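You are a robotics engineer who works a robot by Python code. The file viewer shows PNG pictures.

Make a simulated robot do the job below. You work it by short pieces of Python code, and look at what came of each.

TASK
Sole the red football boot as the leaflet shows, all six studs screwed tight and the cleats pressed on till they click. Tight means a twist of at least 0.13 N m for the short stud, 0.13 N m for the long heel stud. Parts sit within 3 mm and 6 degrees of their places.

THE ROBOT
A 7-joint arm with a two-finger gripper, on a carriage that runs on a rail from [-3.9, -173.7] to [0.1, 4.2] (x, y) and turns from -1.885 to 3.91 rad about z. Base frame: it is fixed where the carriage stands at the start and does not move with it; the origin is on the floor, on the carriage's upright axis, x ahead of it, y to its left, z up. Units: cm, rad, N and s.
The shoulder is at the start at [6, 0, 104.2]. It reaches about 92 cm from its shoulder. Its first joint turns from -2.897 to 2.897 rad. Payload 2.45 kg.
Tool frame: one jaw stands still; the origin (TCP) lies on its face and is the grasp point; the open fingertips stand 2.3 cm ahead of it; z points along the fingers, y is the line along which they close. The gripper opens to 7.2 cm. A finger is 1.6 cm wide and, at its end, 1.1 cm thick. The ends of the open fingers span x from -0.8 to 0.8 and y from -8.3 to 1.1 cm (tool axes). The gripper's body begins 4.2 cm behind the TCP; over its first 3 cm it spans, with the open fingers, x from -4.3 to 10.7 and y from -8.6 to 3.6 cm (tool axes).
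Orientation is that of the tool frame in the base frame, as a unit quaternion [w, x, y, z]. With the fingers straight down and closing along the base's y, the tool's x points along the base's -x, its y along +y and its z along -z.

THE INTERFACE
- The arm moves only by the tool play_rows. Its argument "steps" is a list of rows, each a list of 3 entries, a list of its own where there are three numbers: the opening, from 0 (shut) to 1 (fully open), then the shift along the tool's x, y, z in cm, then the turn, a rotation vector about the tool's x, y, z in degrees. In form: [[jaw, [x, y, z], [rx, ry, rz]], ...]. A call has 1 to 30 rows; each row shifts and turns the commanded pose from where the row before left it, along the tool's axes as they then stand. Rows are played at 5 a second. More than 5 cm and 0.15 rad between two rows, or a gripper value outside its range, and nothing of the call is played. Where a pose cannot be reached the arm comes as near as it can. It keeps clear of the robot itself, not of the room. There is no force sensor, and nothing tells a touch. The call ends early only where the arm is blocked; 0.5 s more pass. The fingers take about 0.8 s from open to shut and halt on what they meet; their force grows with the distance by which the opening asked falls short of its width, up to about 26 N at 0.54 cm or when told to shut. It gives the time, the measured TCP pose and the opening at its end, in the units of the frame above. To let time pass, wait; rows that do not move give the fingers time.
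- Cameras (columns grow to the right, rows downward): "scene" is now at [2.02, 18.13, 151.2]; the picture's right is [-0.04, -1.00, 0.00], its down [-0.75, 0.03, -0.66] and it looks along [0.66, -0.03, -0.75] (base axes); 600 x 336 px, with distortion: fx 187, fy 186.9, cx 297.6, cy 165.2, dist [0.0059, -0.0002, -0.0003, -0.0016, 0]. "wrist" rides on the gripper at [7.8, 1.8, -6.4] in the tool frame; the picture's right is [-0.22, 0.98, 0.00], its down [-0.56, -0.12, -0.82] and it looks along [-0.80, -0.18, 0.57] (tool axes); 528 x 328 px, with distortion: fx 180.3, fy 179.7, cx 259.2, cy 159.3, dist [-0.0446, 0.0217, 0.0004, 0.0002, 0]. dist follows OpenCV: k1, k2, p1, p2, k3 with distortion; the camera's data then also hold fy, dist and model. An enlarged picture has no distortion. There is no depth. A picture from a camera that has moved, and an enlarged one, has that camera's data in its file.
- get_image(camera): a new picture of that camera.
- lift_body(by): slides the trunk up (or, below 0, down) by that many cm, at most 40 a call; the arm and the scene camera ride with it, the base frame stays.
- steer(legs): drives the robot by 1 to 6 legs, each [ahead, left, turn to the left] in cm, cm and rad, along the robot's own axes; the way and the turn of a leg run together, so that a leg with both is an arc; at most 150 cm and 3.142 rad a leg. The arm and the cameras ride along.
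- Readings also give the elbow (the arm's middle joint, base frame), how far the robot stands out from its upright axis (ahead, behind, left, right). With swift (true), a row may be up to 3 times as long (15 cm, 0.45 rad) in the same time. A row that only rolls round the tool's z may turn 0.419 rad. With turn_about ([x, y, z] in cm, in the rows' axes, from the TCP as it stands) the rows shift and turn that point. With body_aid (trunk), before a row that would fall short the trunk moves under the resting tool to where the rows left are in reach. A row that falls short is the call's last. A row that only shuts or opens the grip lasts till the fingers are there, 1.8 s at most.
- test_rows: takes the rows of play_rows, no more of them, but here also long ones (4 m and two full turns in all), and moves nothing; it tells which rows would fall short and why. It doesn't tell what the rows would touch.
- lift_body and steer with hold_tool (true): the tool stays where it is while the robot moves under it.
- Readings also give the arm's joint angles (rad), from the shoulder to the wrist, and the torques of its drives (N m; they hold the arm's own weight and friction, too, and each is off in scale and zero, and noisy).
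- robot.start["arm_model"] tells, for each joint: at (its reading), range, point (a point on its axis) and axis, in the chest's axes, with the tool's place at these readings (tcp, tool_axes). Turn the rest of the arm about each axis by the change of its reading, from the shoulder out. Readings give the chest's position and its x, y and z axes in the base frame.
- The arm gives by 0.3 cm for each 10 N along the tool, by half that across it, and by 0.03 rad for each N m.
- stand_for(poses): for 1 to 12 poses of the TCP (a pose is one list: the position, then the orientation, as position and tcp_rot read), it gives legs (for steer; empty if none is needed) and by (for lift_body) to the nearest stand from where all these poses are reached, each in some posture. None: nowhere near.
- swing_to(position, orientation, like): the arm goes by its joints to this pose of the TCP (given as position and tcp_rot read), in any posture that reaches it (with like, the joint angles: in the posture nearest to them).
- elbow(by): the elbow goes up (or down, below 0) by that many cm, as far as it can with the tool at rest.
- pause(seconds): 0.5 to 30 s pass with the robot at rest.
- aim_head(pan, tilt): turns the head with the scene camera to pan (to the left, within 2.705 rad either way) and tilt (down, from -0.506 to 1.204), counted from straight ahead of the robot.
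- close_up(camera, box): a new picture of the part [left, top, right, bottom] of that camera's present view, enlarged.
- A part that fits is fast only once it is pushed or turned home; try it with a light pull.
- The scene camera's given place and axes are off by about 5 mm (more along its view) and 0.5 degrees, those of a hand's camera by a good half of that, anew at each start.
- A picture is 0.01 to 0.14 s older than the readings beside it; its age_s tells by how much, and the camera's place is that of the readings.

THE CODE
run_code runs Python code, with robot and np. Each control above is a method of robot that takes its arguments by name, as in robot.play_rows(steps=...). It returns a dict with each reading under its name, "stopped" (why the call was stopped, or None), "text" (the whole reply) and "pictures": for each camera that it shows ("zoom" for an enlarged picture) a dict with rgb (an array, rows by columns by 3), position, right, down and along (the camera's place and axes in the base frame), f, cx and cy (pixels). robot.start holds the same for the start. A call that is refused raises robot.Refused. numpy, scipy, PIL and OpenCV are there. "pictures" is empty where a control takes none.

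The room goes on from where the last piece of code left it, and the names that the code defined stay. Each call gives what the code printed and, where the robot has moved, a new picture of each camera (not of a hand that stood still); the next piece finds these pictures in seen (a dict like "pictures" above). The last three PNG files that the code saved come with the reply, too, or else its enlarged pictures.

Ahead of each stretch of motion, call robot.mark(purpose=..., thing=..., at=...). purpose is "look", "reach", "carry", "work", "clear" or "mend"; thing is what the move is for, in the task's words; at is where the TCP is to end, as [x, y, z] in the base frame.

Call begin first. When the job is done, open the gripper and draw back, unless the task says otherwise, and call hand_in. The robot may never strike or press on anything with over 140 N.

Request:
begin()

```text
The code runs in /workdir/runs/start0.
t: 0.0
position: [37.07, -21.87, 119.21]
tcp_rot: [0.0, 0.0, 1.0, 0.001]
width: 7.21
joint angles: [0.66, 0.059, 0.049, 1.85, -0.424, 1.463, -1.033]
joint torques: [-1.25, -11.51, 0.95, -7.08, -0.24, -0.17, 0.06]
elbow: [10.74, -3.95, 144.44]
trunk travel left (down, up): [-52.5, 6.5]
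robot x, y, heading: [-0.03, -0.19, 0.0]
stands out: [43.5, 22.8, 25.5, 195.0]
chest position: [-0.07, 0.06, 104.21]
chest axes: [[1.0, 0.0, 0.0], [0.0, 1.0, 0.0], [0.0, 0.0, 1.0]]
head pan, tilt: [-0.042, 0.853]
at 0 s; pictures: scene, wrist
```

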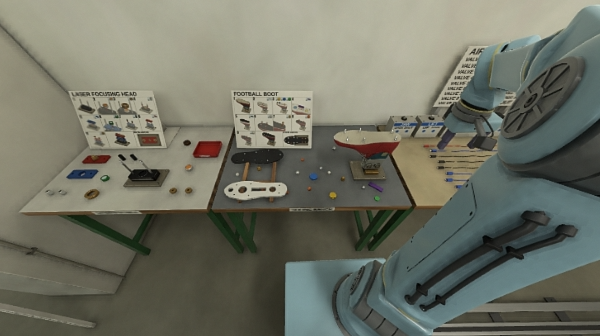

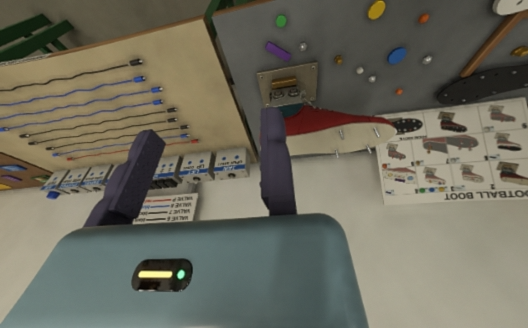

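```python
from PIL import Image
import cv2, json
print({k:(v if k not in('pictures',) else None) for k,v in robot.start.items()})
def save(p,name): Image.fromarray(np.asarray(p['rgb']).astype(np.uint8)).save(name)
def zoom(box,name,cam='scene'):
    r=robot.close_up(camera=cam,box=box); p=r['pictures']['zoom']; save(p,name); print(name,p['rgb'].shape,{k:v for k,v in p.items() if k!='rgb'}); return p
z1=zoom([225,85,320,155],'leaf.png')
z2=zoom([215,140,315,210],'plates.png')
z3=zoom([300,120,410,210],'boot.png')
```

```text
{'stopped': None, 'text': 't: 0.0\nposition: [37.07, -21.87, 119.21]\ntcp_rot: [0.0, 0.0, 1.0, 0.001]\nwidth: 7.21\njoint angles: [0.66, 0.059, 0.049, 1.85, -0.424, 1.463, -1.033]\njoint torques: [-1.25, -11.51, 0.95, -7.08, -0.24, -0.17, 0.06]\nelbow: [10.74, -3.95, 144.44]\ntrunk travel left (down, up): [-52.5, 6.5]\nrobot x, y, heading: [-0.03, -0.19, 0.0]\nstands out: [43.5, 22.8, 25.5, 195.0]\nchest position: [-0.07, 0.06, 104.21]\nchest axes: [[1.0, 0.0, 0.0], [0.0, 1.0, 0.0], [0.0, 0.0, 1.0]]\nhead pan, tilt: [-0.042, 0.853]', 't': 0.0, 'position': [37.07, -21.87, 119.21], 'tcp_rot': [0.0, 0.0, 1.0, 0.001], 'width': 7.21, 'joint angles': [0.66, 0.059, 0.049, 1.85, -0.424, 1.463, -1.033], 'joint torques': [-1.25, -11.51, 0.95, -7.08, -0.24, -0.17, 0.06], 'elbow': [10.74, -3.95, 144.44], 'trunk travel left (down, up)': [-52.5, 6.5], 'robot x, y, heading': [-0.03, -0.19, 0.0], 'stands out': [43.5, 22.8, 25.5, 195.0], 'chest position': [-0.07, 0.06, 104.21], 'chest axes': [[1.0, 0.0, 0.0], [0.0, 1.0, 0.0], [0.0, 0.0, 1.0]], 'head pan, tilt': [-0.042, 0.853], 'pictures': None, 'arm_model': {'at': [0.65956, 0.05864, 0.04817, 1.84918, -0.42499, 1.46311, -1.03254], 'range': [[-2.86234, 2.86234], [-1.46608, 2.05949], [-2.56563, 2.56563], [0.03491, 2.56563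], [-2.86234, 2.86234], [-2.86234, 2.86234], [-3.00197, 3.00197]], 'point': [[6.0, 0.0, -16.84], [6.0, 0.0, 0.0], [6.56, -0.44, 12.16], [11.01, -3.65, 40.29], [20.06, -10.0, 40.48], [37.1, -21.92, 33.19], [37.1, -21.92, 26.19]], 'axis': [[0.0, 0.0, -1.0], [0.6128, 0.7903, 0.0], [0.0463, -0.0359, 0.9983], [0.5742, 0.8187, 0.0028], [0.7732, -0.5411, -0.3307], [0.7436, 0.4438, -0.5001], [0.0, 0.0, -1.0]], 'slides': [False, False, False, False, False, False, False], 'tcp': [37.1, -21.92, 15.03], 'tool_axes': [[-1.0, 0.0002, 0.0], [0.0002, 1.0, 0.0], [0.0, 0.0, -1.0]]}}
leaf.png (332, 600, 3) {'position': array([  2.02,  18.13, 151.2 ]), 'right': array([-0.0415, -0.9991,  0.    ]), 'down': array([-0.7529,  0.0313, -0.6574]), 'along': array([ 0.6568, -0.0273, -0.7536]), 'f': 887.6, 'cx': 418.5, 'cy': 380.3, 'age_s': 0.031}
plates.png (332, 600, 3) {'position': array([  2.02,  18.13, 151.2 ]), 'right': array([-0.0415, -0.9991,  0.    ]), 'down': array([-0.7529,  0.0313, -0.6574]), 'along': array([ 0.6568, -0.0273, -0.7536]), 'f': 886.6, 'cx': 453.7, 'cy': 119.4, 'age_s': 0.031}
boot.png (332, 600, 3) {'position': array([  2.02,  18.13, 151.2 ]), 'right': array([-0.0415, -0.9991,  0.    ]), 'down': array([-0.7529,  0.0313, -0.6574]), 'along': array([ 0.6568, -0.0273, -0.7536]), 'f': 688.9, 'cx': 88.3, 'cy': 166.5, 'age_s': 0.031}
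at 0 s; pictures: leaf.png, plates.png, boot.png
```

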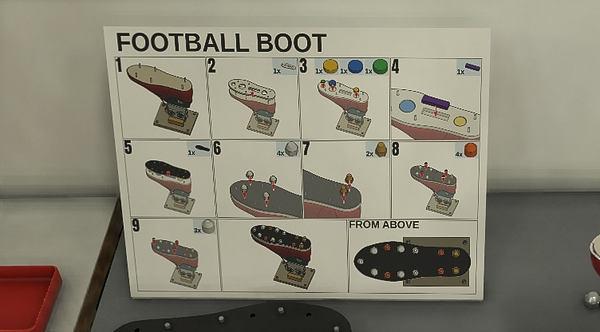

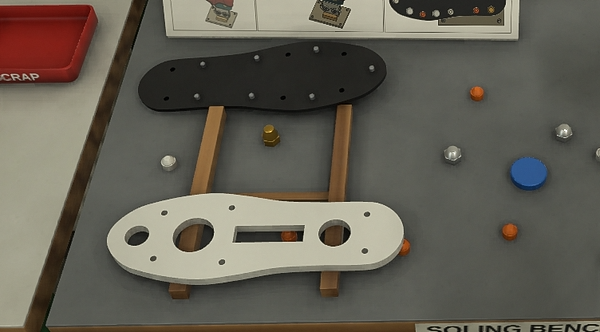

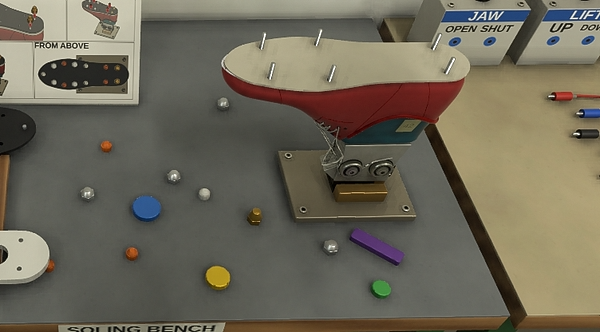

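```python
def zoomup(box,name,s=2,cam='scene'):
    r=robot.close_up(camera=cam,box=box); p=r['pictures']['zoom']
    im=Image.fromarray(np.asarray(p['rgb']).astype(np.uint8)); im=im.resize((im.width*s,im.height*s),Image.LANCZOS); im.save(name)
    print(name,p['rgb'].shape,p['f'],p['cx'],p['cy']); return p
a=zoomup([230,94,274,118],'l1.png')
a=zoomup([270,94,314,118],'l2.png')
a=zoomup([230,112,274,136],'l3.png')
```

```text
l1.png (332, 600, 3) 2560.8 922.5 975.6
l2.png (332, 600, 3) 2551.2 375.2 973.1
l3.png (332, 600, 3) 2556.0 921.8 728.7
at 0 s; pictures: l1.png, l2.png, l3.png
```

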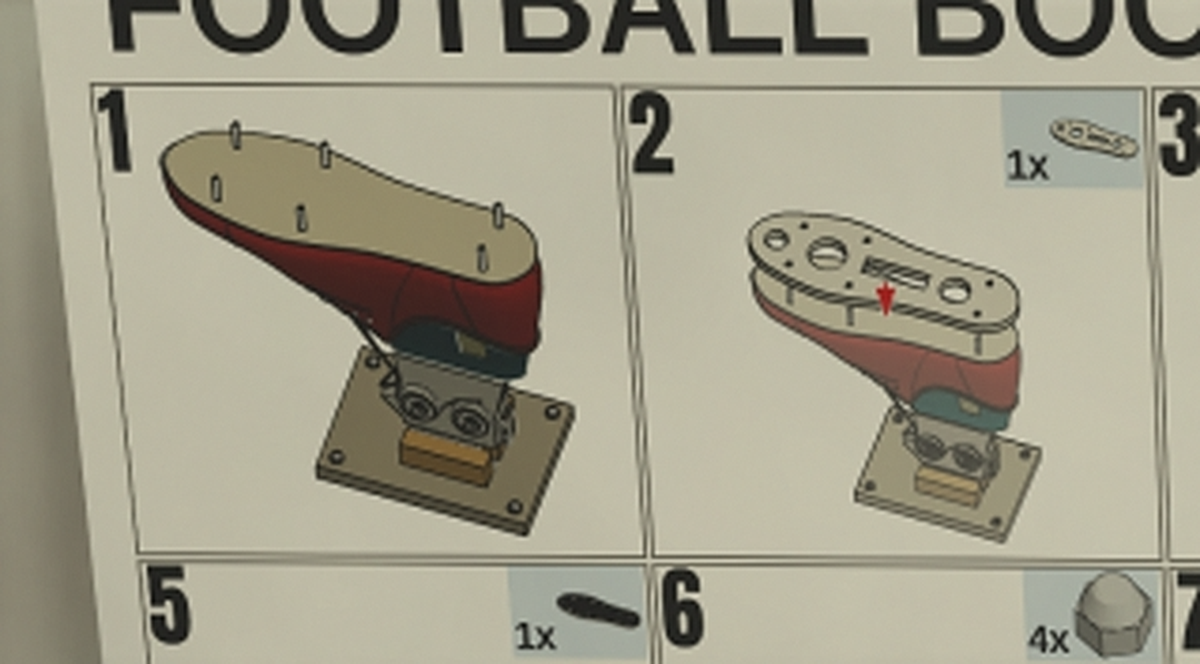

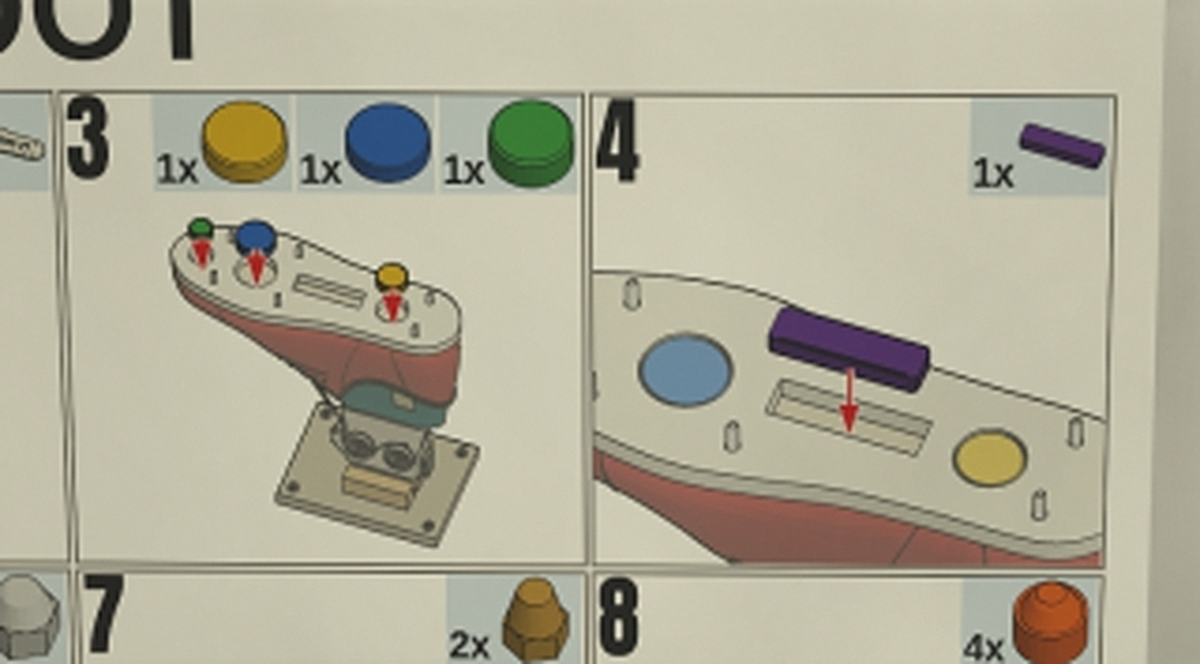

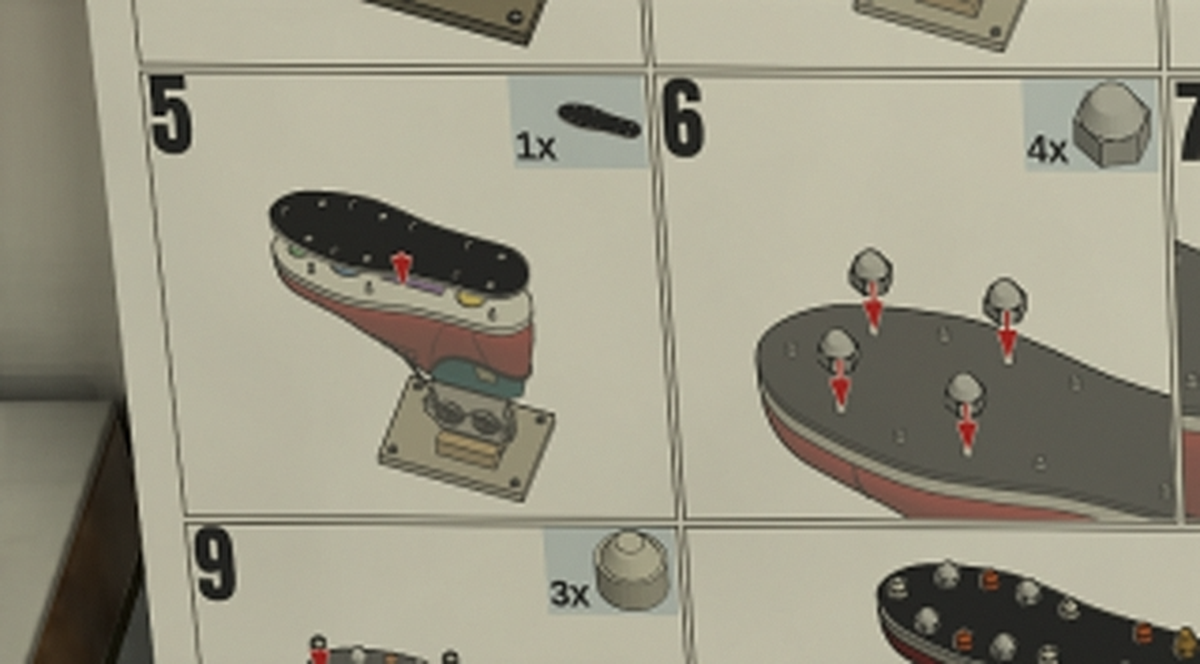

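```python
a=zoomup([270,112,314,136],'l4.png')
a=zoomup([232,128,276,152],'l5.png')
a=zoomup([270,128,314,152],'l6.png')
```

```text
l4.png (332, 600, 3) 2551.2 376.3 727.6
l5.png (332, 600, 3) 2556.0 894.9 510.3
l6.png (332, 600, 3) 2551.2 376.3 509.7
at 0 s; pictures: l4.png, l5.png, l6.png
```

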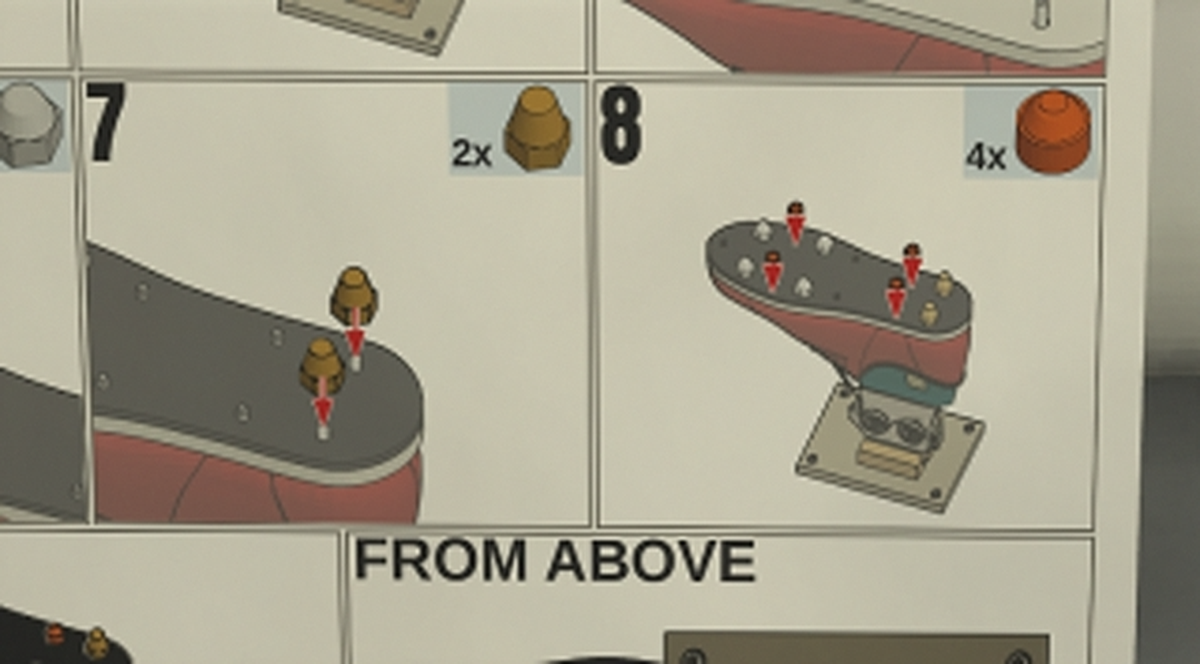

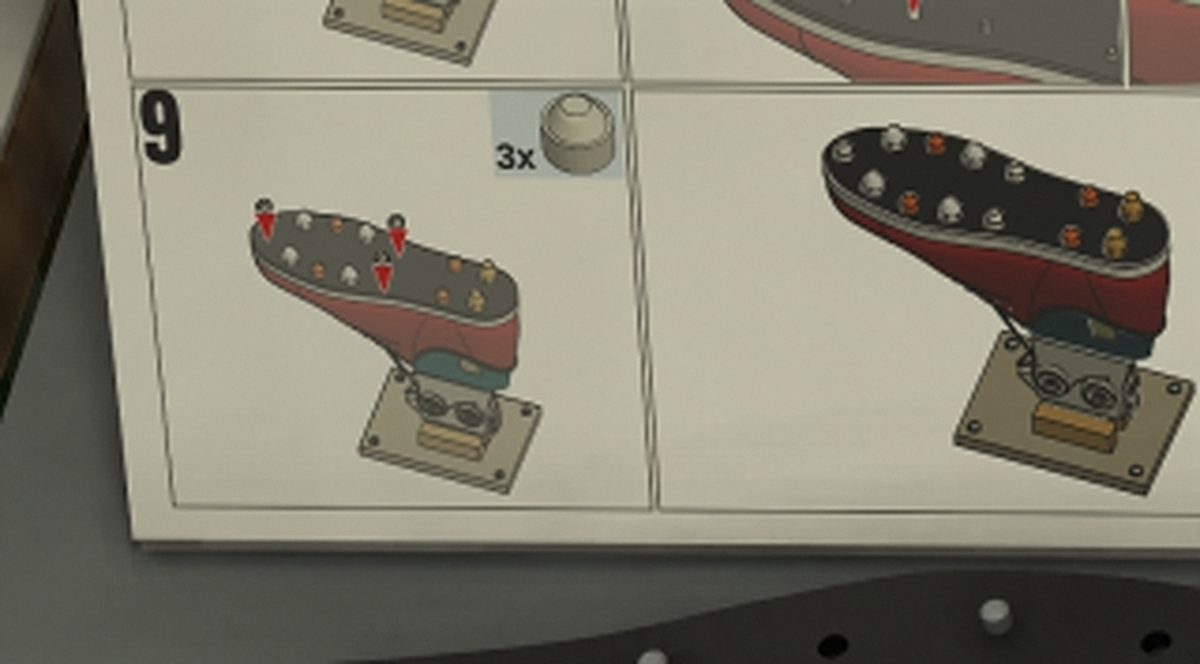

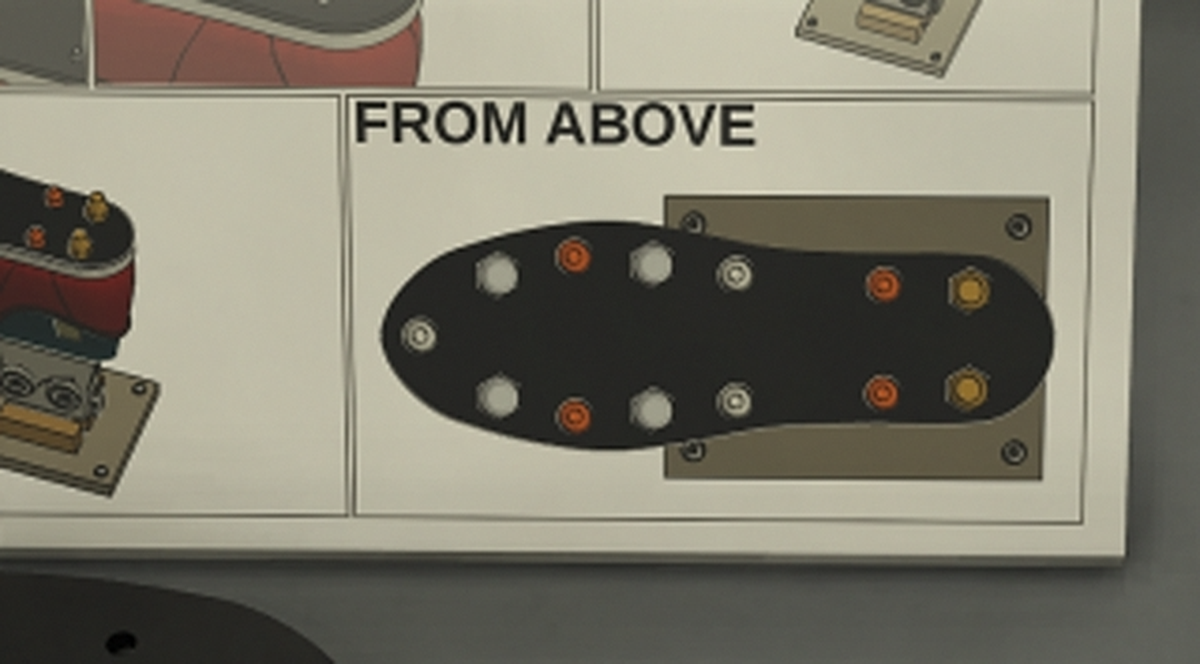

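```python
Z={}
Z['a']=zoomup([218,176,296,210],'p1.png')
Z['b']=zoomup([224,143,294,182],'p2.png')
Z['c']=zoomup([285,140,350,205],'p3.png')
```

```text
p1.png (332, 600, 3) 1441.6 611.9 -48.5
p2.png (332, 600, 3) 1589.9 627.3 189.0
p3.png (332, 600, 3) 953.9 198.2 128.4
at 0 s; pictures: p1.png, p2.png, p3.png
```

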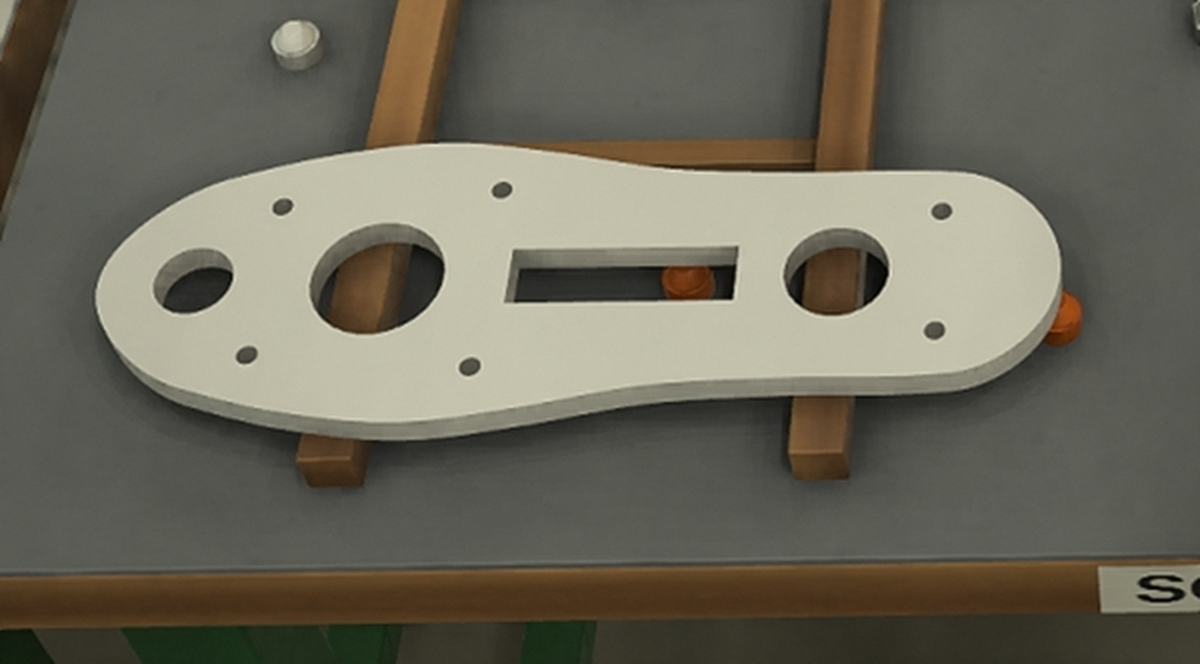

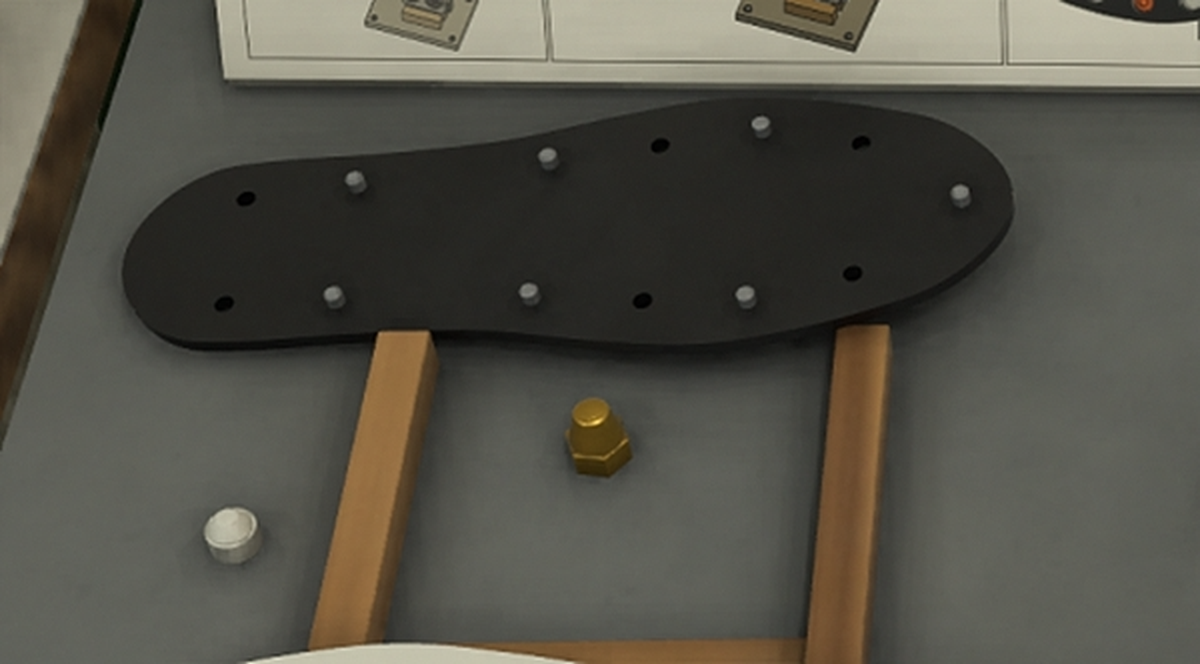

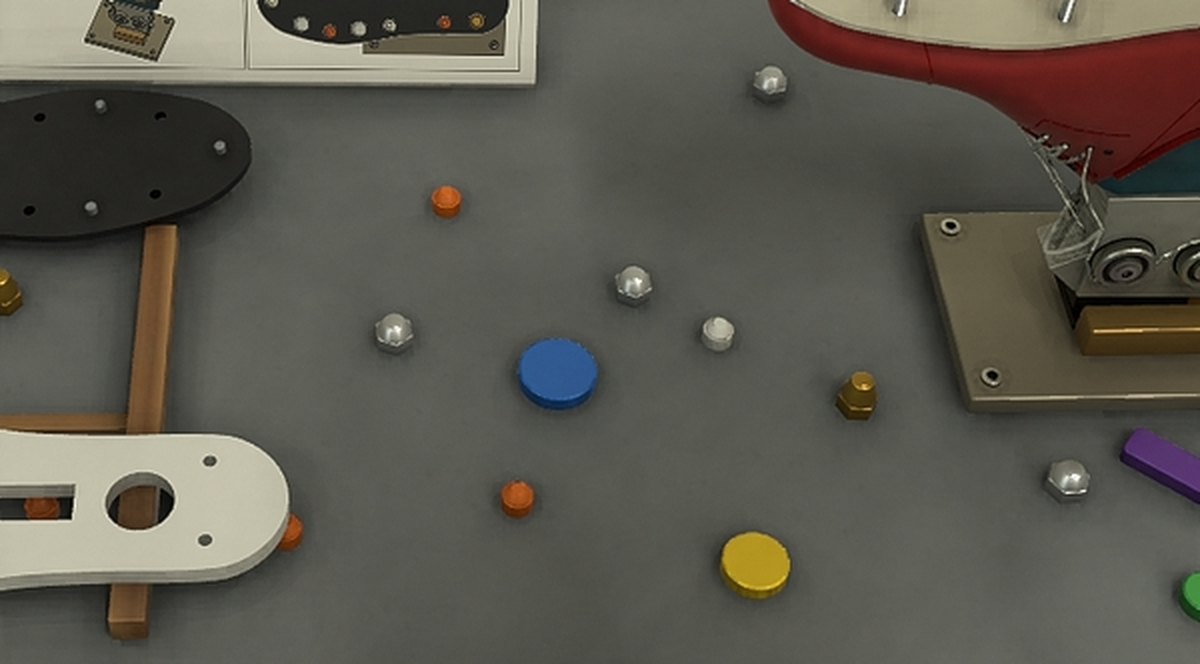

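```python
Z['d']=zoomup([328,120,406,164],'p4.png')
Z['e']=zoomup([325,160,405,208],'p5.png')
Z['f']=zoomup([195,115,430,225],'p6.png')
```

```text
p4.png (332, 600, 3) 1408.6 -223.4 340.5
p5.png (332, 600, 3) 1292.7 -166.4 35.8
p6.png (332, 600, 3) 478.0 261.1 153.6
at 0 s; pictures: p4.png, p5.png, p6.png
```

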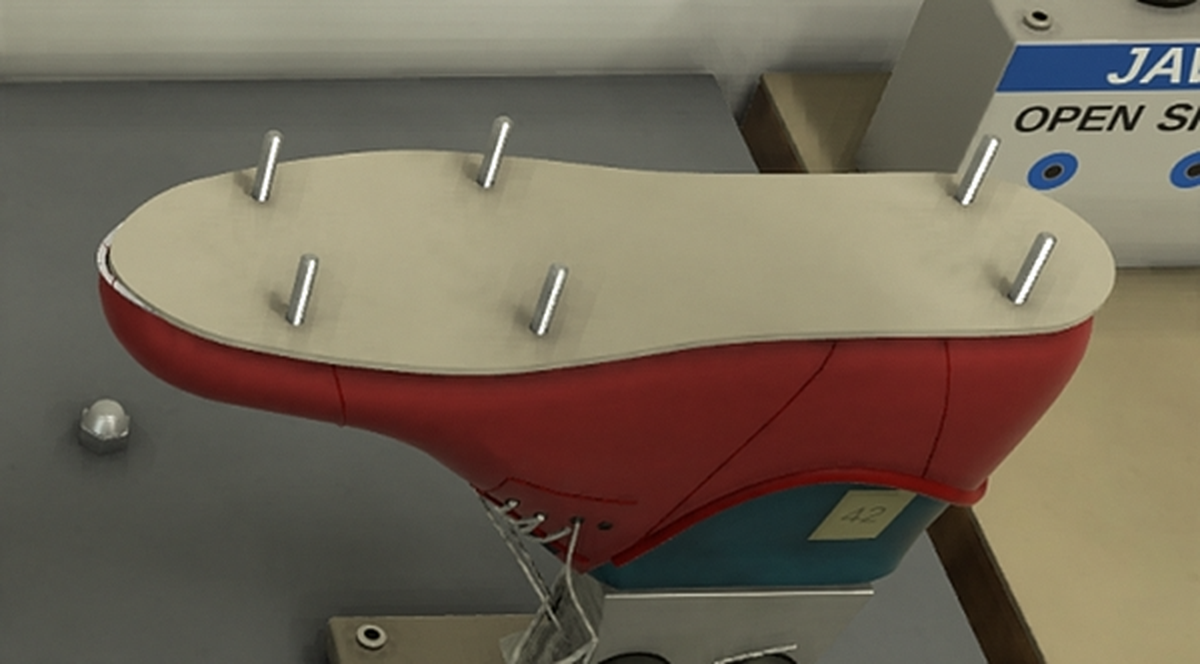

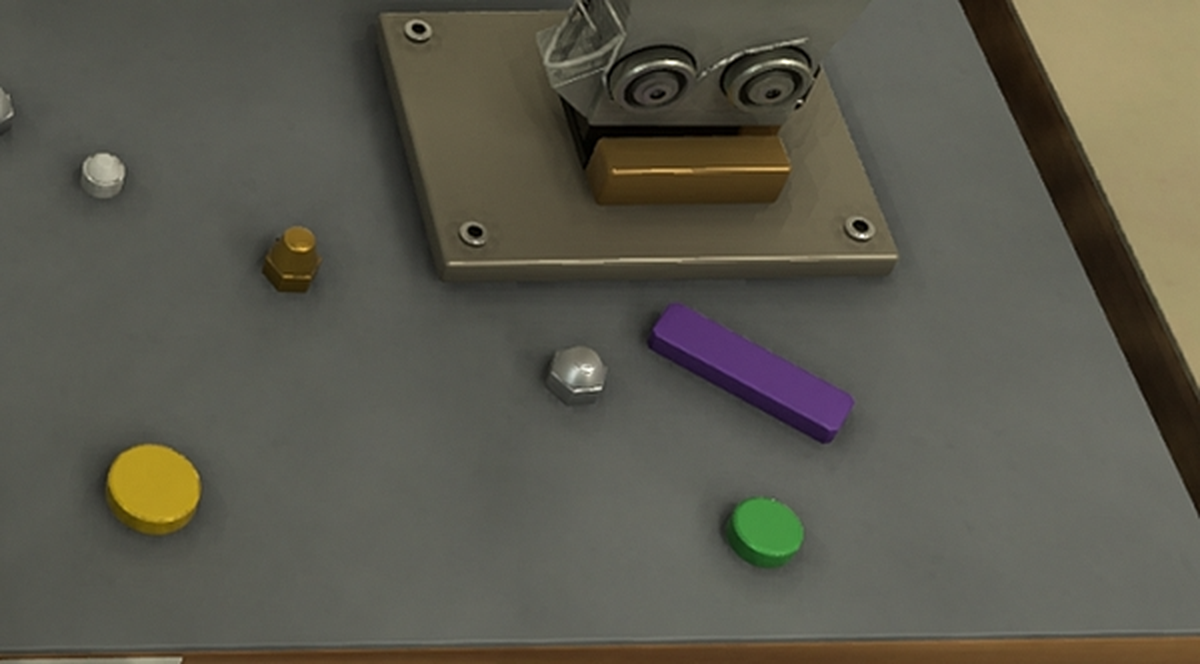

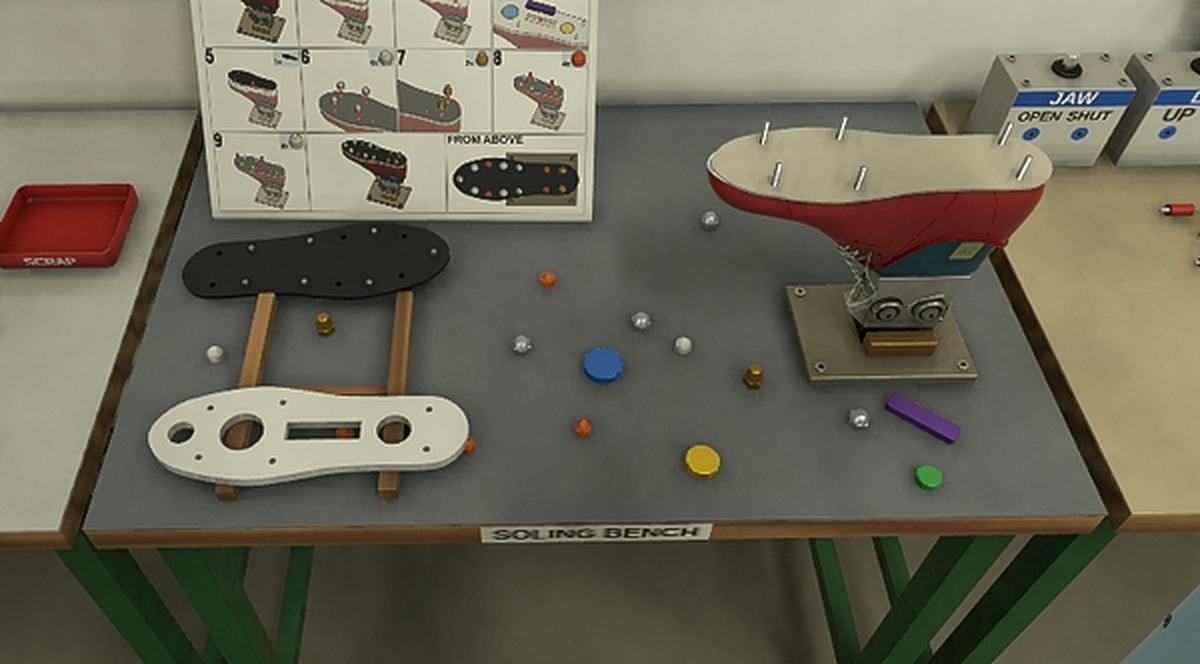

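```python
Z['w1']=zoomup([245,60,425,172],'w1.png',cam='wrist')
Z['w2']=zoomup([250,0,450,124],'w2.png',cam='wrist')
Z['w3']=zoomup([370,0,528,140],'w3.png',cam='wrist')
for k in ['w1']: print({a:b for a,b in Z[k].items() if a!='rgb'})
print({a:b for a,b in robot.start['pictures']['wrist'].items() if a!='rgb'})
print({a:b for a,b in robot.start['pictures']['scene'].items() if a!='rgb'})
```

```text
w1.png (328, 528, 3) 514.9 42.3 291.2
w2.png (328, 528, 3) 461.9 26.1 419.2
w3.png (328, 528, 3) 410.4 -110.9 372.3
{'position': array([ 29.46, -20.15, 125.56]), 'right': array([2.166e-01, 9.763e-01, 5.000e-04]), 'down': array([ 0.5603, -0.1248,  0.8189]), 'along': array([ 0.7994, -0.1771, -0.574 ]), 'f': 514.9, 'cx': 42.3, 'cy': 291.2, 'age_s': 0.039}
{'position': array([ 29.46, -20.15, 125.56]), 'right': array([2.166e-01, 9.763e-01, 5.000e-04]), 'down': array([ 0.5603, -0.1248,  0.8189]), 'along': array([ 0.7994, -0.1771, -0.574 ]), 'f': 180.3, 'cx': 259.2, 'cy': 159.3, 'fy': 179.7, 'dist': array([-0.0446,  0.0217,  0.0004,  0.0002,  0.    ]), 'model': 'radial', 'age_s': 0.039}
{'position': array([  2.02,  18.13, 151.2 ]), 'right': array([-0.0415, -0.9991,  0.    ]), 'down': array([-0.7529,  0.0313, -0.6574]), 'along': array([ 0.6568, -0.0273, -0.7536]), 'f': 187.0, 'cx': 297.6, 'cy': 165.2, 'fy': 186.9, 'dist': array([ 0.0059, -0.0002, -0.0003, -0.0016,  0.    ]), 'model': 'radial', 'age_s': 0.031}
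at 0 s; pictures: w1.png, w2.png, w3.png
```

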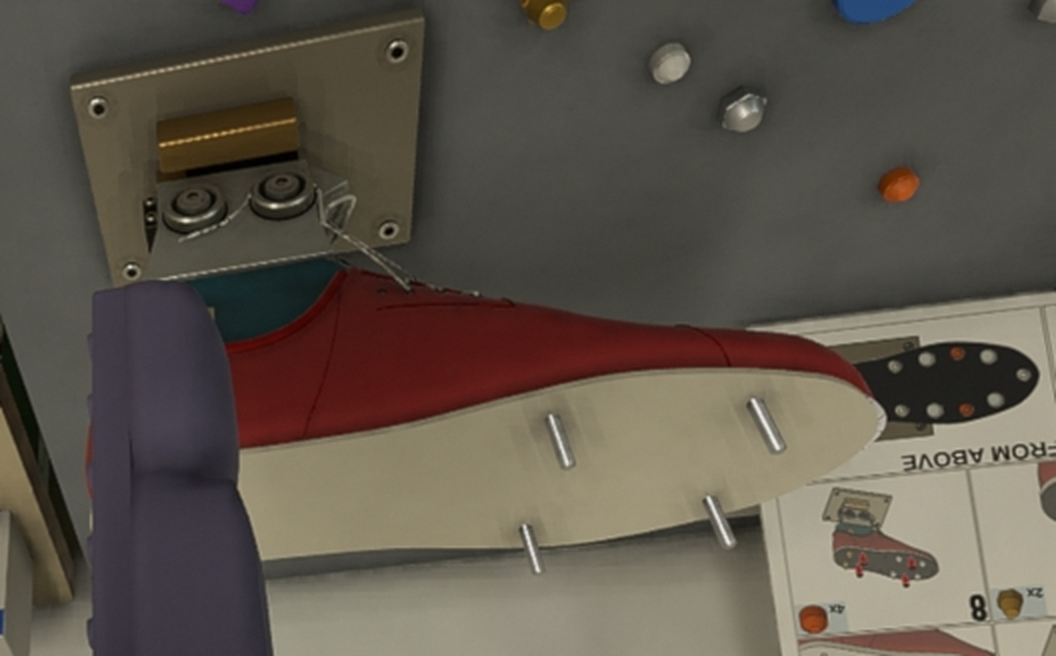

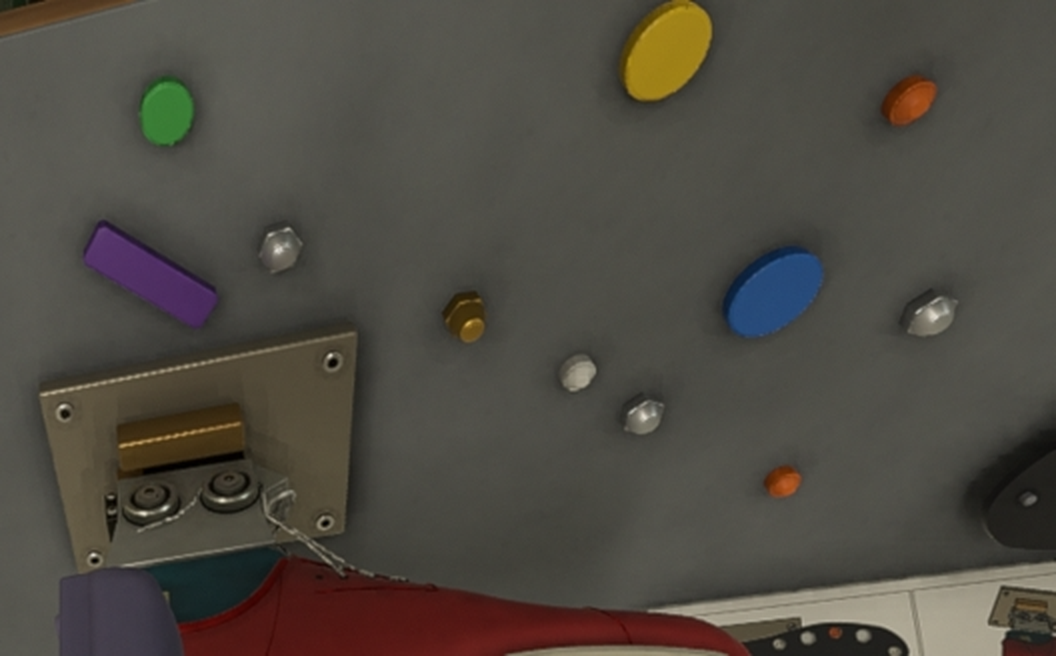

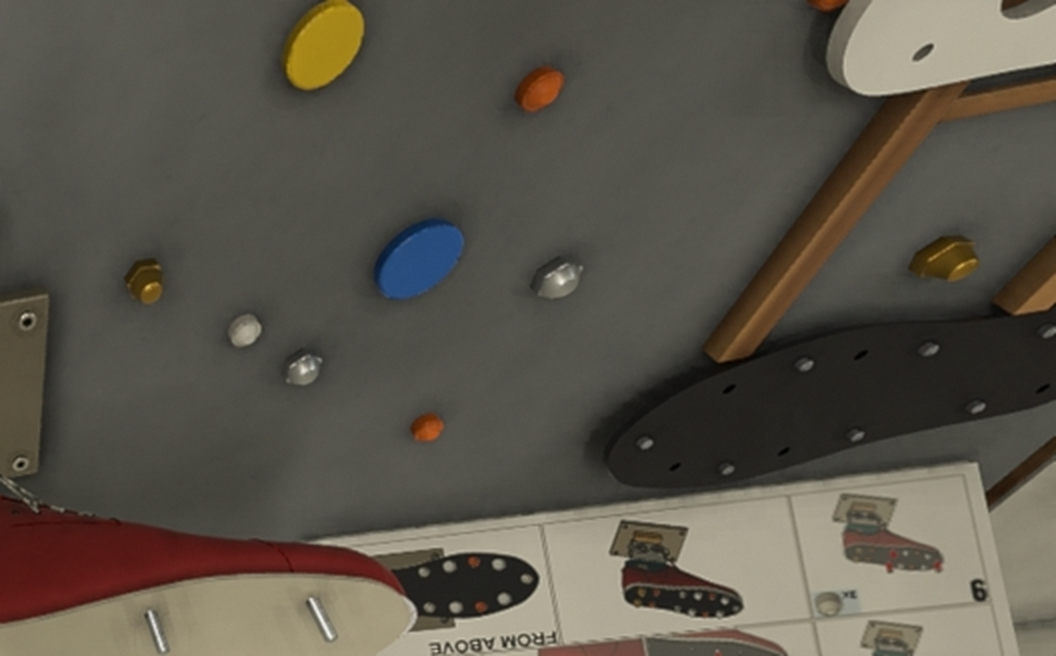

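```python
np.set_printoptions(precision=2,suppress=True,linewidth=150)
from scipy.spatial.transform import Rotation as Rot
def ray(p,u,v,s=2):
    u=(u+.5)/s-.5; v=(v+.5)/s-.5
    if 'dist' in p:
        K=np.array([[p['f'],0,p['cx']],[0,p['fy'],p['cy']],[0,0,1]])
        x,y=cv2.undistortPoints(np.array([[[u,v]]],float),K,np.array(p['dist'],float))[0,0]
    else: x=(u-p['cx'])/p['f']; y=(v-p['cy'])/p['f']
    d=np.array(p['along'])+x*np.array(p['right'])+y*np.array(p['down'])
    return np.array(p['position'],float), d/np.linalg.norm(d)
def onz(p,u,v,z,s=2):
    o,d=ray(p,u,v,s); return o+d*(z-o[2])/d[2]
def tri(*obs):
    A=np.zeros((3,3));b=np.zeros(3);R=[ray(*o) for o in obs]
    for o,d in R:
        M=np.eye(3)-np.outer(d,d);A+=M;b+=M@o
    X=np.linalg.solve(A,b)
    return X,[round(float(np.linalg.norm(np.cross(X-o,d))),2) for o,d in R]
def proj(p,X,s=2):
    q=np.asarray(X,float)-np.array(p['position']);z=q@np.array(p['along'])
    u=p['f']*(q@np.array(p['right']))/z+p['cx'];v=p['f']*(q@np.array(p['down']))/z+p['cy']
    return np.stack([(u+.5)*s-.5,(v+.5)*s-.5],-1)
P={'pinTN base':((Z['d'],296,320),(Z['w1'],757,403)),'pinTN top':((Z['d'],310,259),(Z['w1'],779,448)),
'pinMN base':((Z['d'],540,331),(Z['w1'],553,419)),'pinMN top':((Z['d'],560,268),(Z['w1'],568,463)),
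'pinTF base':((Z['d'],260,197),(Z['w1'],711,499)),'pinTF top':((Z['d'],274,134),(Z['w1'],729,543)),
'pinMF base':((Z['d'],486,184),(Z['w1'],526,527)),'pinMF top':((Z['d'],504,120),(Z['w1'],537,569)),
'screw1':((Z['e'],473,233),(Z['w1'],397,51)),'screw2':((Z['e'],859,228),(Z['w1'],98,107)),'screw3':((Z['e'],418,30),(Z['w1'],389,230)),
'green':((Z['e'],766,527),(Z['w2'],167,113)),'yellow':((Z['e'],154,483),(Z['w2'],669,52)),'blue':((Z['c'],558,368),(Z['w2'],776,296)),
'gold top':((Z['e'],298,239),(Z['w2'],472,327)),'gold2 top':((Z['b'],590,411),(Z['w3'],964,266)),
'bk toe peg':((Z['b'],960,191),(Z['w3'],646,443)),'bk hole':((Z['b'],852,273),(Z['w3'],729,389)),'bk hole2':((Z['b'],861,143),(Z['w3'],675,467)),'bk hole3':((Z['b'],642,300),(Z['w3'],861,355)),
'wh hole':((Z['a'],941,211),(Z['w3'],923,52)),'rail end':((Z['b'],889,325),(Z['w3'],718,362)),
}
for k,v in P.items(): print(k,*tri(*v))
```

```text
pinTN base [ 57.71  -3.92 101.27] [0.2, 0.2]
pinTN top [ 57.81  -3.92 103.23] [0.15, 0.15]
pinMN base [ 57.08 -10.31 101.22] [0.21, 0.21]
pinMN top [ 57.16 -10.33 103.22] [0.13, 0.13]
pinTF base [ 62.79  -4.03 101.24] [0.17, 0.17]
pinTF top [ 62.91  -4.05 103.25] [0.11, 0.11]
pinMF base [ 63.08 -10.44 101.24] [0.16, 0.16]
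pinMF top [ 63.27 -10.49 103.19] [0.07, 0.07]
screw1 [ 55.43 -11.89  80.33] [0.13, 0.13]
screw2 [ 55.11 -25.28  80.31] [0.14, 0.14]
screw3 [ 64.63 -12.09  80.59] [0.13, 0.13]
green [ 43.93 -18.63  79.53] [0.13, 0.13]
yellow [46.14  0.67 79.86] [0.1, 0.1]
blue [56.91  8.27 80.08] [0.11, 0.11]
gold top [54.91 -5.61 80.91] [0.06, 0.06]
gold2 top [62.55 34.88 81.25] [0.01, 0.01]
bk toe peg [69.97 24.26 82.38] [0.05, 0.05]
bk hole [67.56 27.5  81.55] [0.11, 0.11]
bk hole2 [72.57 27.38 82.05] [0.11, 0.11]
bk hole3 [67.15 33.8  81.08] [0.11, 0.11]
wh hole [51.09 24.41 81.76] [0.11, 0.11]
rail end [66.01 26.4  80.91] [0.12, 0.12]
at 0 s; pictures: none, as the robot has not moved
```

```python
zz=81.3
for n,(u,v) in dict(toe=(96,298),heel=(1061,268),TF=(283,206),TN=(246,354),MF=(502,189),MN=(469,366),HF=(941,211),HN=(934,330),wF=(740,171),wN=(740,379),bF=(430,143),bN=(400,421),
  s1=(512,250),s2=(738,246),s3=(733,299),s4=(504,302),g=(193,281),b=(378,278),y=(836,272),yl=(783,274),yr=(889,270),bl=(310,285),br=(445,272),gl=(153,286),gr=(233,276)).items(): print(n,onz(Z['a'],u,v,zz))
print()
for n,(u,v) in dict(toe=(1014,200),heel=(122,272),wF=(380,153),wN=(360,333),h1=(246,199),h2=(224,303),h3=(660,145),h4=(642,300),h5=(861,143),h6=(852,273)).items(): print(n,onz(Z['b'],u,v,79.5))
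print()
for n,(u,v) in dict(HN=(1016,301),HF=(965,202),TN=(296,320),TF=(260,197),MN=(540,331),MF=(486,184),toe=(108,250),heel=(1115,268)).items(): print(n,onz(Z['d'],u,v,101.24))
a=zoomup([60,90,340,260],'f1.png',cam='wrist')
a=zoomup([224,150,260,170],'f2.png')
a=zoomup([258,146,294,166],'f3.png')
```

```text
toe [49.25 48.62 81.3 ]
heel [49.13 20.91 81.3 ]
TF [52.27 43.81 81.3 ]
TN [47.18 43.97 81.3 ]
MF [52.62 37.43 81.3 ]
MN [46.52 37.61 81.3 ]
HF [51.29 24.43 81.3 ]
HN [47.17 24.53 81.3 ]
wF [52.98 30.44 81.3 ]
wN [45.78 29.94 81.3 ]
bF [54.4 39.8 81.3]
bN [44.81 39.3  81.3 ]
s1 [50.42 36.88 81.3 ]
s2 [50.29 30.31 81.3 ]
s3 [48.46 30.33 81.3 ]
s4 [48.63 36.89 81.3 ]
g [49.73 45.95 81.3 ]
b [49.61 40.63 81.3 ]
y [49.27 27.41 81.3 ]
yl [49.26 28.94 81.3 ]
yr [49.27 25.88 81.3 ]
bl [49.45 42.55 81.3 ]
br [49.74 38.72 81.3 ]
gl [49.6  47.07 81.3 ]
gr [49.85 44.83 81.3 ]

toe [72.27 22.8  79.5 ]
heel [70.31 50.24 79.5 ]
wF [75.2  43.02 79.5 ]
wN [67.46 42.55 79.5 ]
h1 [73.32 46.95 79.5 ]
h2 [68.88 46.88 79.5 ]
h3 [75.2  34.13 79.5 ]
h4 [68.47 34.13 79.5 ]
h5 [75.02 27.71 79.5 ]
h6 [69.34 27.76 79.5 ]

HN [ 57.4  -23.21 101.24]
HF [ 61.51 -23.38 101.24]
TN [ 57.45  -3.86 101.24]
TF [ 62.54  -3.96 101.24]
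MN [ 56.75 -10.2  101.24]
MF [ 62.84 -10.35 101.24]
toe [ 60.48   0.63 101.24]
heel [ 58.61 -26.39 101.24]
f1.png (328, 528, 3) 333.1 376.1 134.9
f2.png (332, 600, 3) 2898.6 1159.7 246.3
f3.png (332, 600, 3) 2898.6 634.4 308.2
at 0 s; pictures: f1.png, f2.png, f3.png
```

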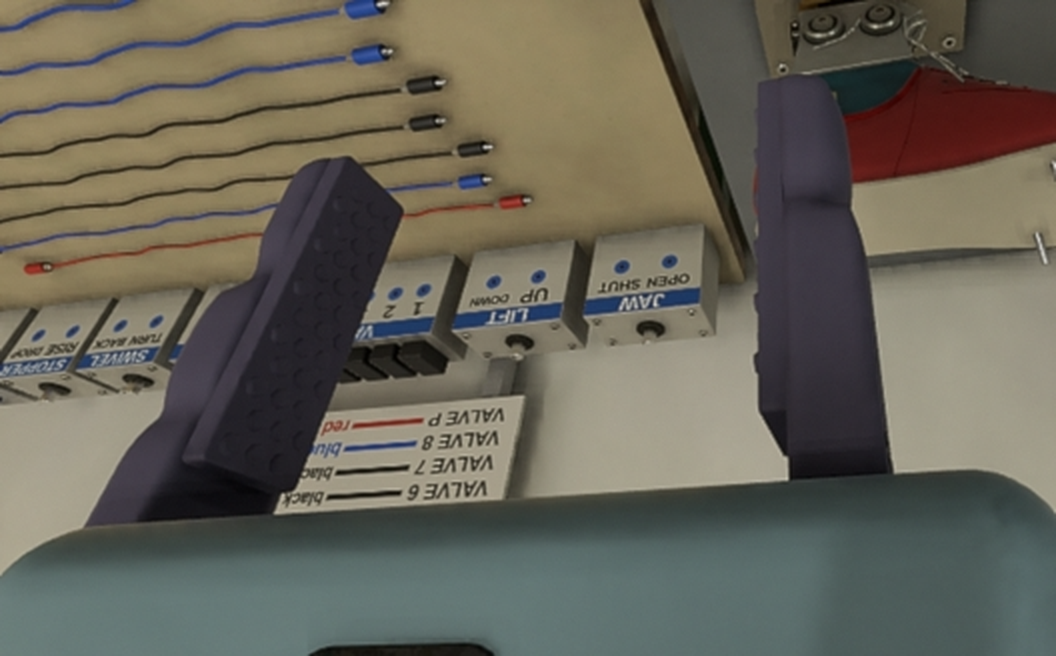

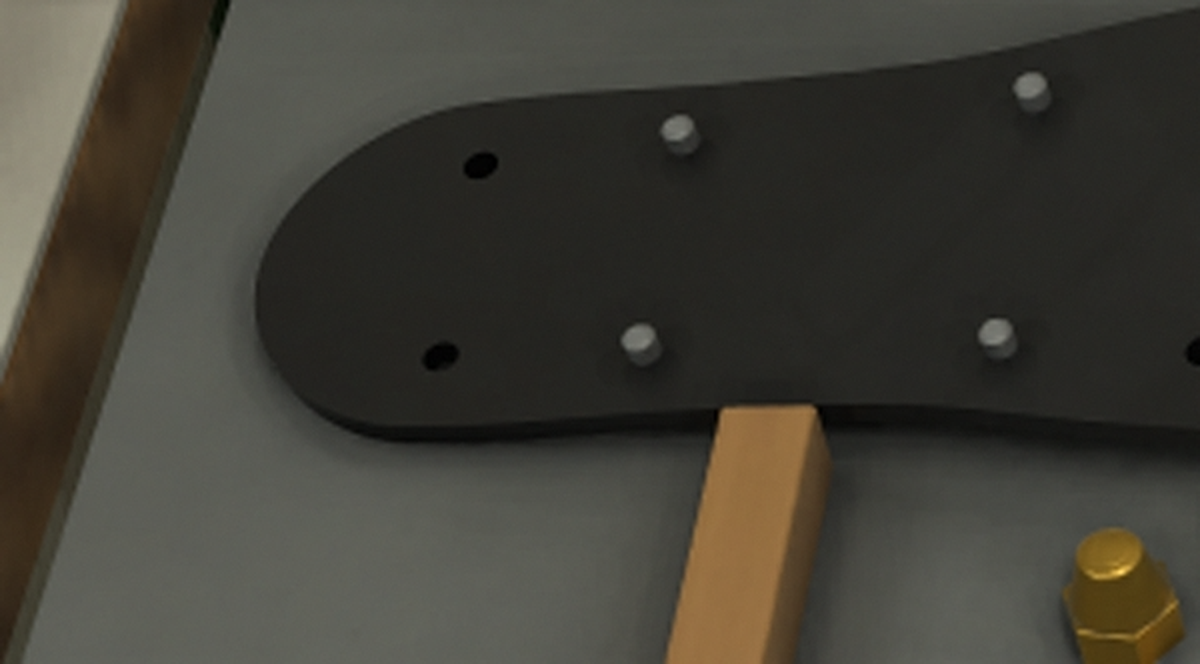

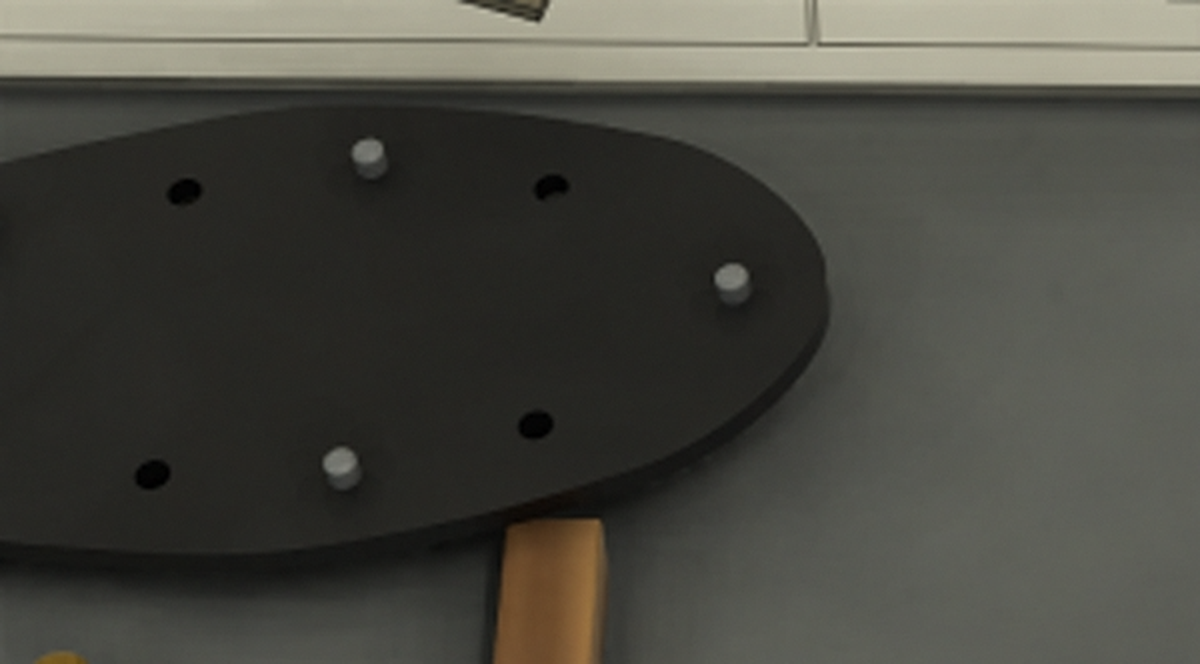

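```python
def Rdown(psi):
    # tool z down, tool x at heading psi (deg) in the base frame
    a=np.radians(psi); x=np.array([np.cos(a),np.sin(a),0]); z=np.array([0,0,-1.]); return np.stack([x,np.cross(z,x),z],1)
def quat(R):
    q=Rot.from_matrix(R).as_quat(); return [float(q[3]),float(q[0]),float(q[1]),float(q[2])]
def Rq(q): return Rot.from_quat([q[1],q[2],q[3],q[0]]).as_matrix()
def pose(p,R): return [float(x) for x in p]+quat(R)
for name,ps in dict(mid=[pose([48.5,33.5,83],Rdown(90))],bk=[pose([69,37.5,82.5],Rdown(-90))],bk2=[pose([74.5,37.5,82.5],Rdown(90))],bkhi=[pose([69,37.5,92],Rdown(-90))],
   boot=[pose([60,-14,106],Rdown(90)),pose([61.5,-24,106],Rdown(0)),pose([63,-4,112],Rdown(180))],far=[pose([76,-4,81.5],Rdown(180))],green=[pose([44,-18,81.5],Rdown(180))]).items():
    try:
        r=robot.stand_for(poses=ps); print(name,r['text'])
    except Exception as e: print(name,'ERR',e)
for n,(u,v) in dict(stud=(770,88),o1=(446,203),s2=(633,288),s3=(394,336),w=(717,335),o2=(517,500),o3=(288,534),leafR=(536,85)).items(): print(n,onz(Z['c'],u,v,80))
print(onz(Z['f'],212,219,79.5),onz(Z['f'],592,221,79.5))
```

```text
mid legs: []
by: 0.0
bk legs: None
by: None
bk2 legs: None
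by: None
bkhi legs: None
by: None
boot legs: [[-0.15, -6.66, 0.0]]
by: 0.0
far legs: None
by: None
green legs: []
by: 0.0
stud [75.29 -4.96 80.  ]
o1 [67.63 12.91 80.  ]
s2 [61.61  4.11 80.  ]
s3 [59.09 15.9  80.  ]
w [58.51  0.46 80.  ]
o2 [49.51 10.8  80.  ]
o3 [48.15 21.   80.  ]
leafR [76.04  7.57 80.  ]
[78.64 48.62 79.5 ] [76.62  7.53 79.5 ]
at 0 s; pictures: scene, wrist
```

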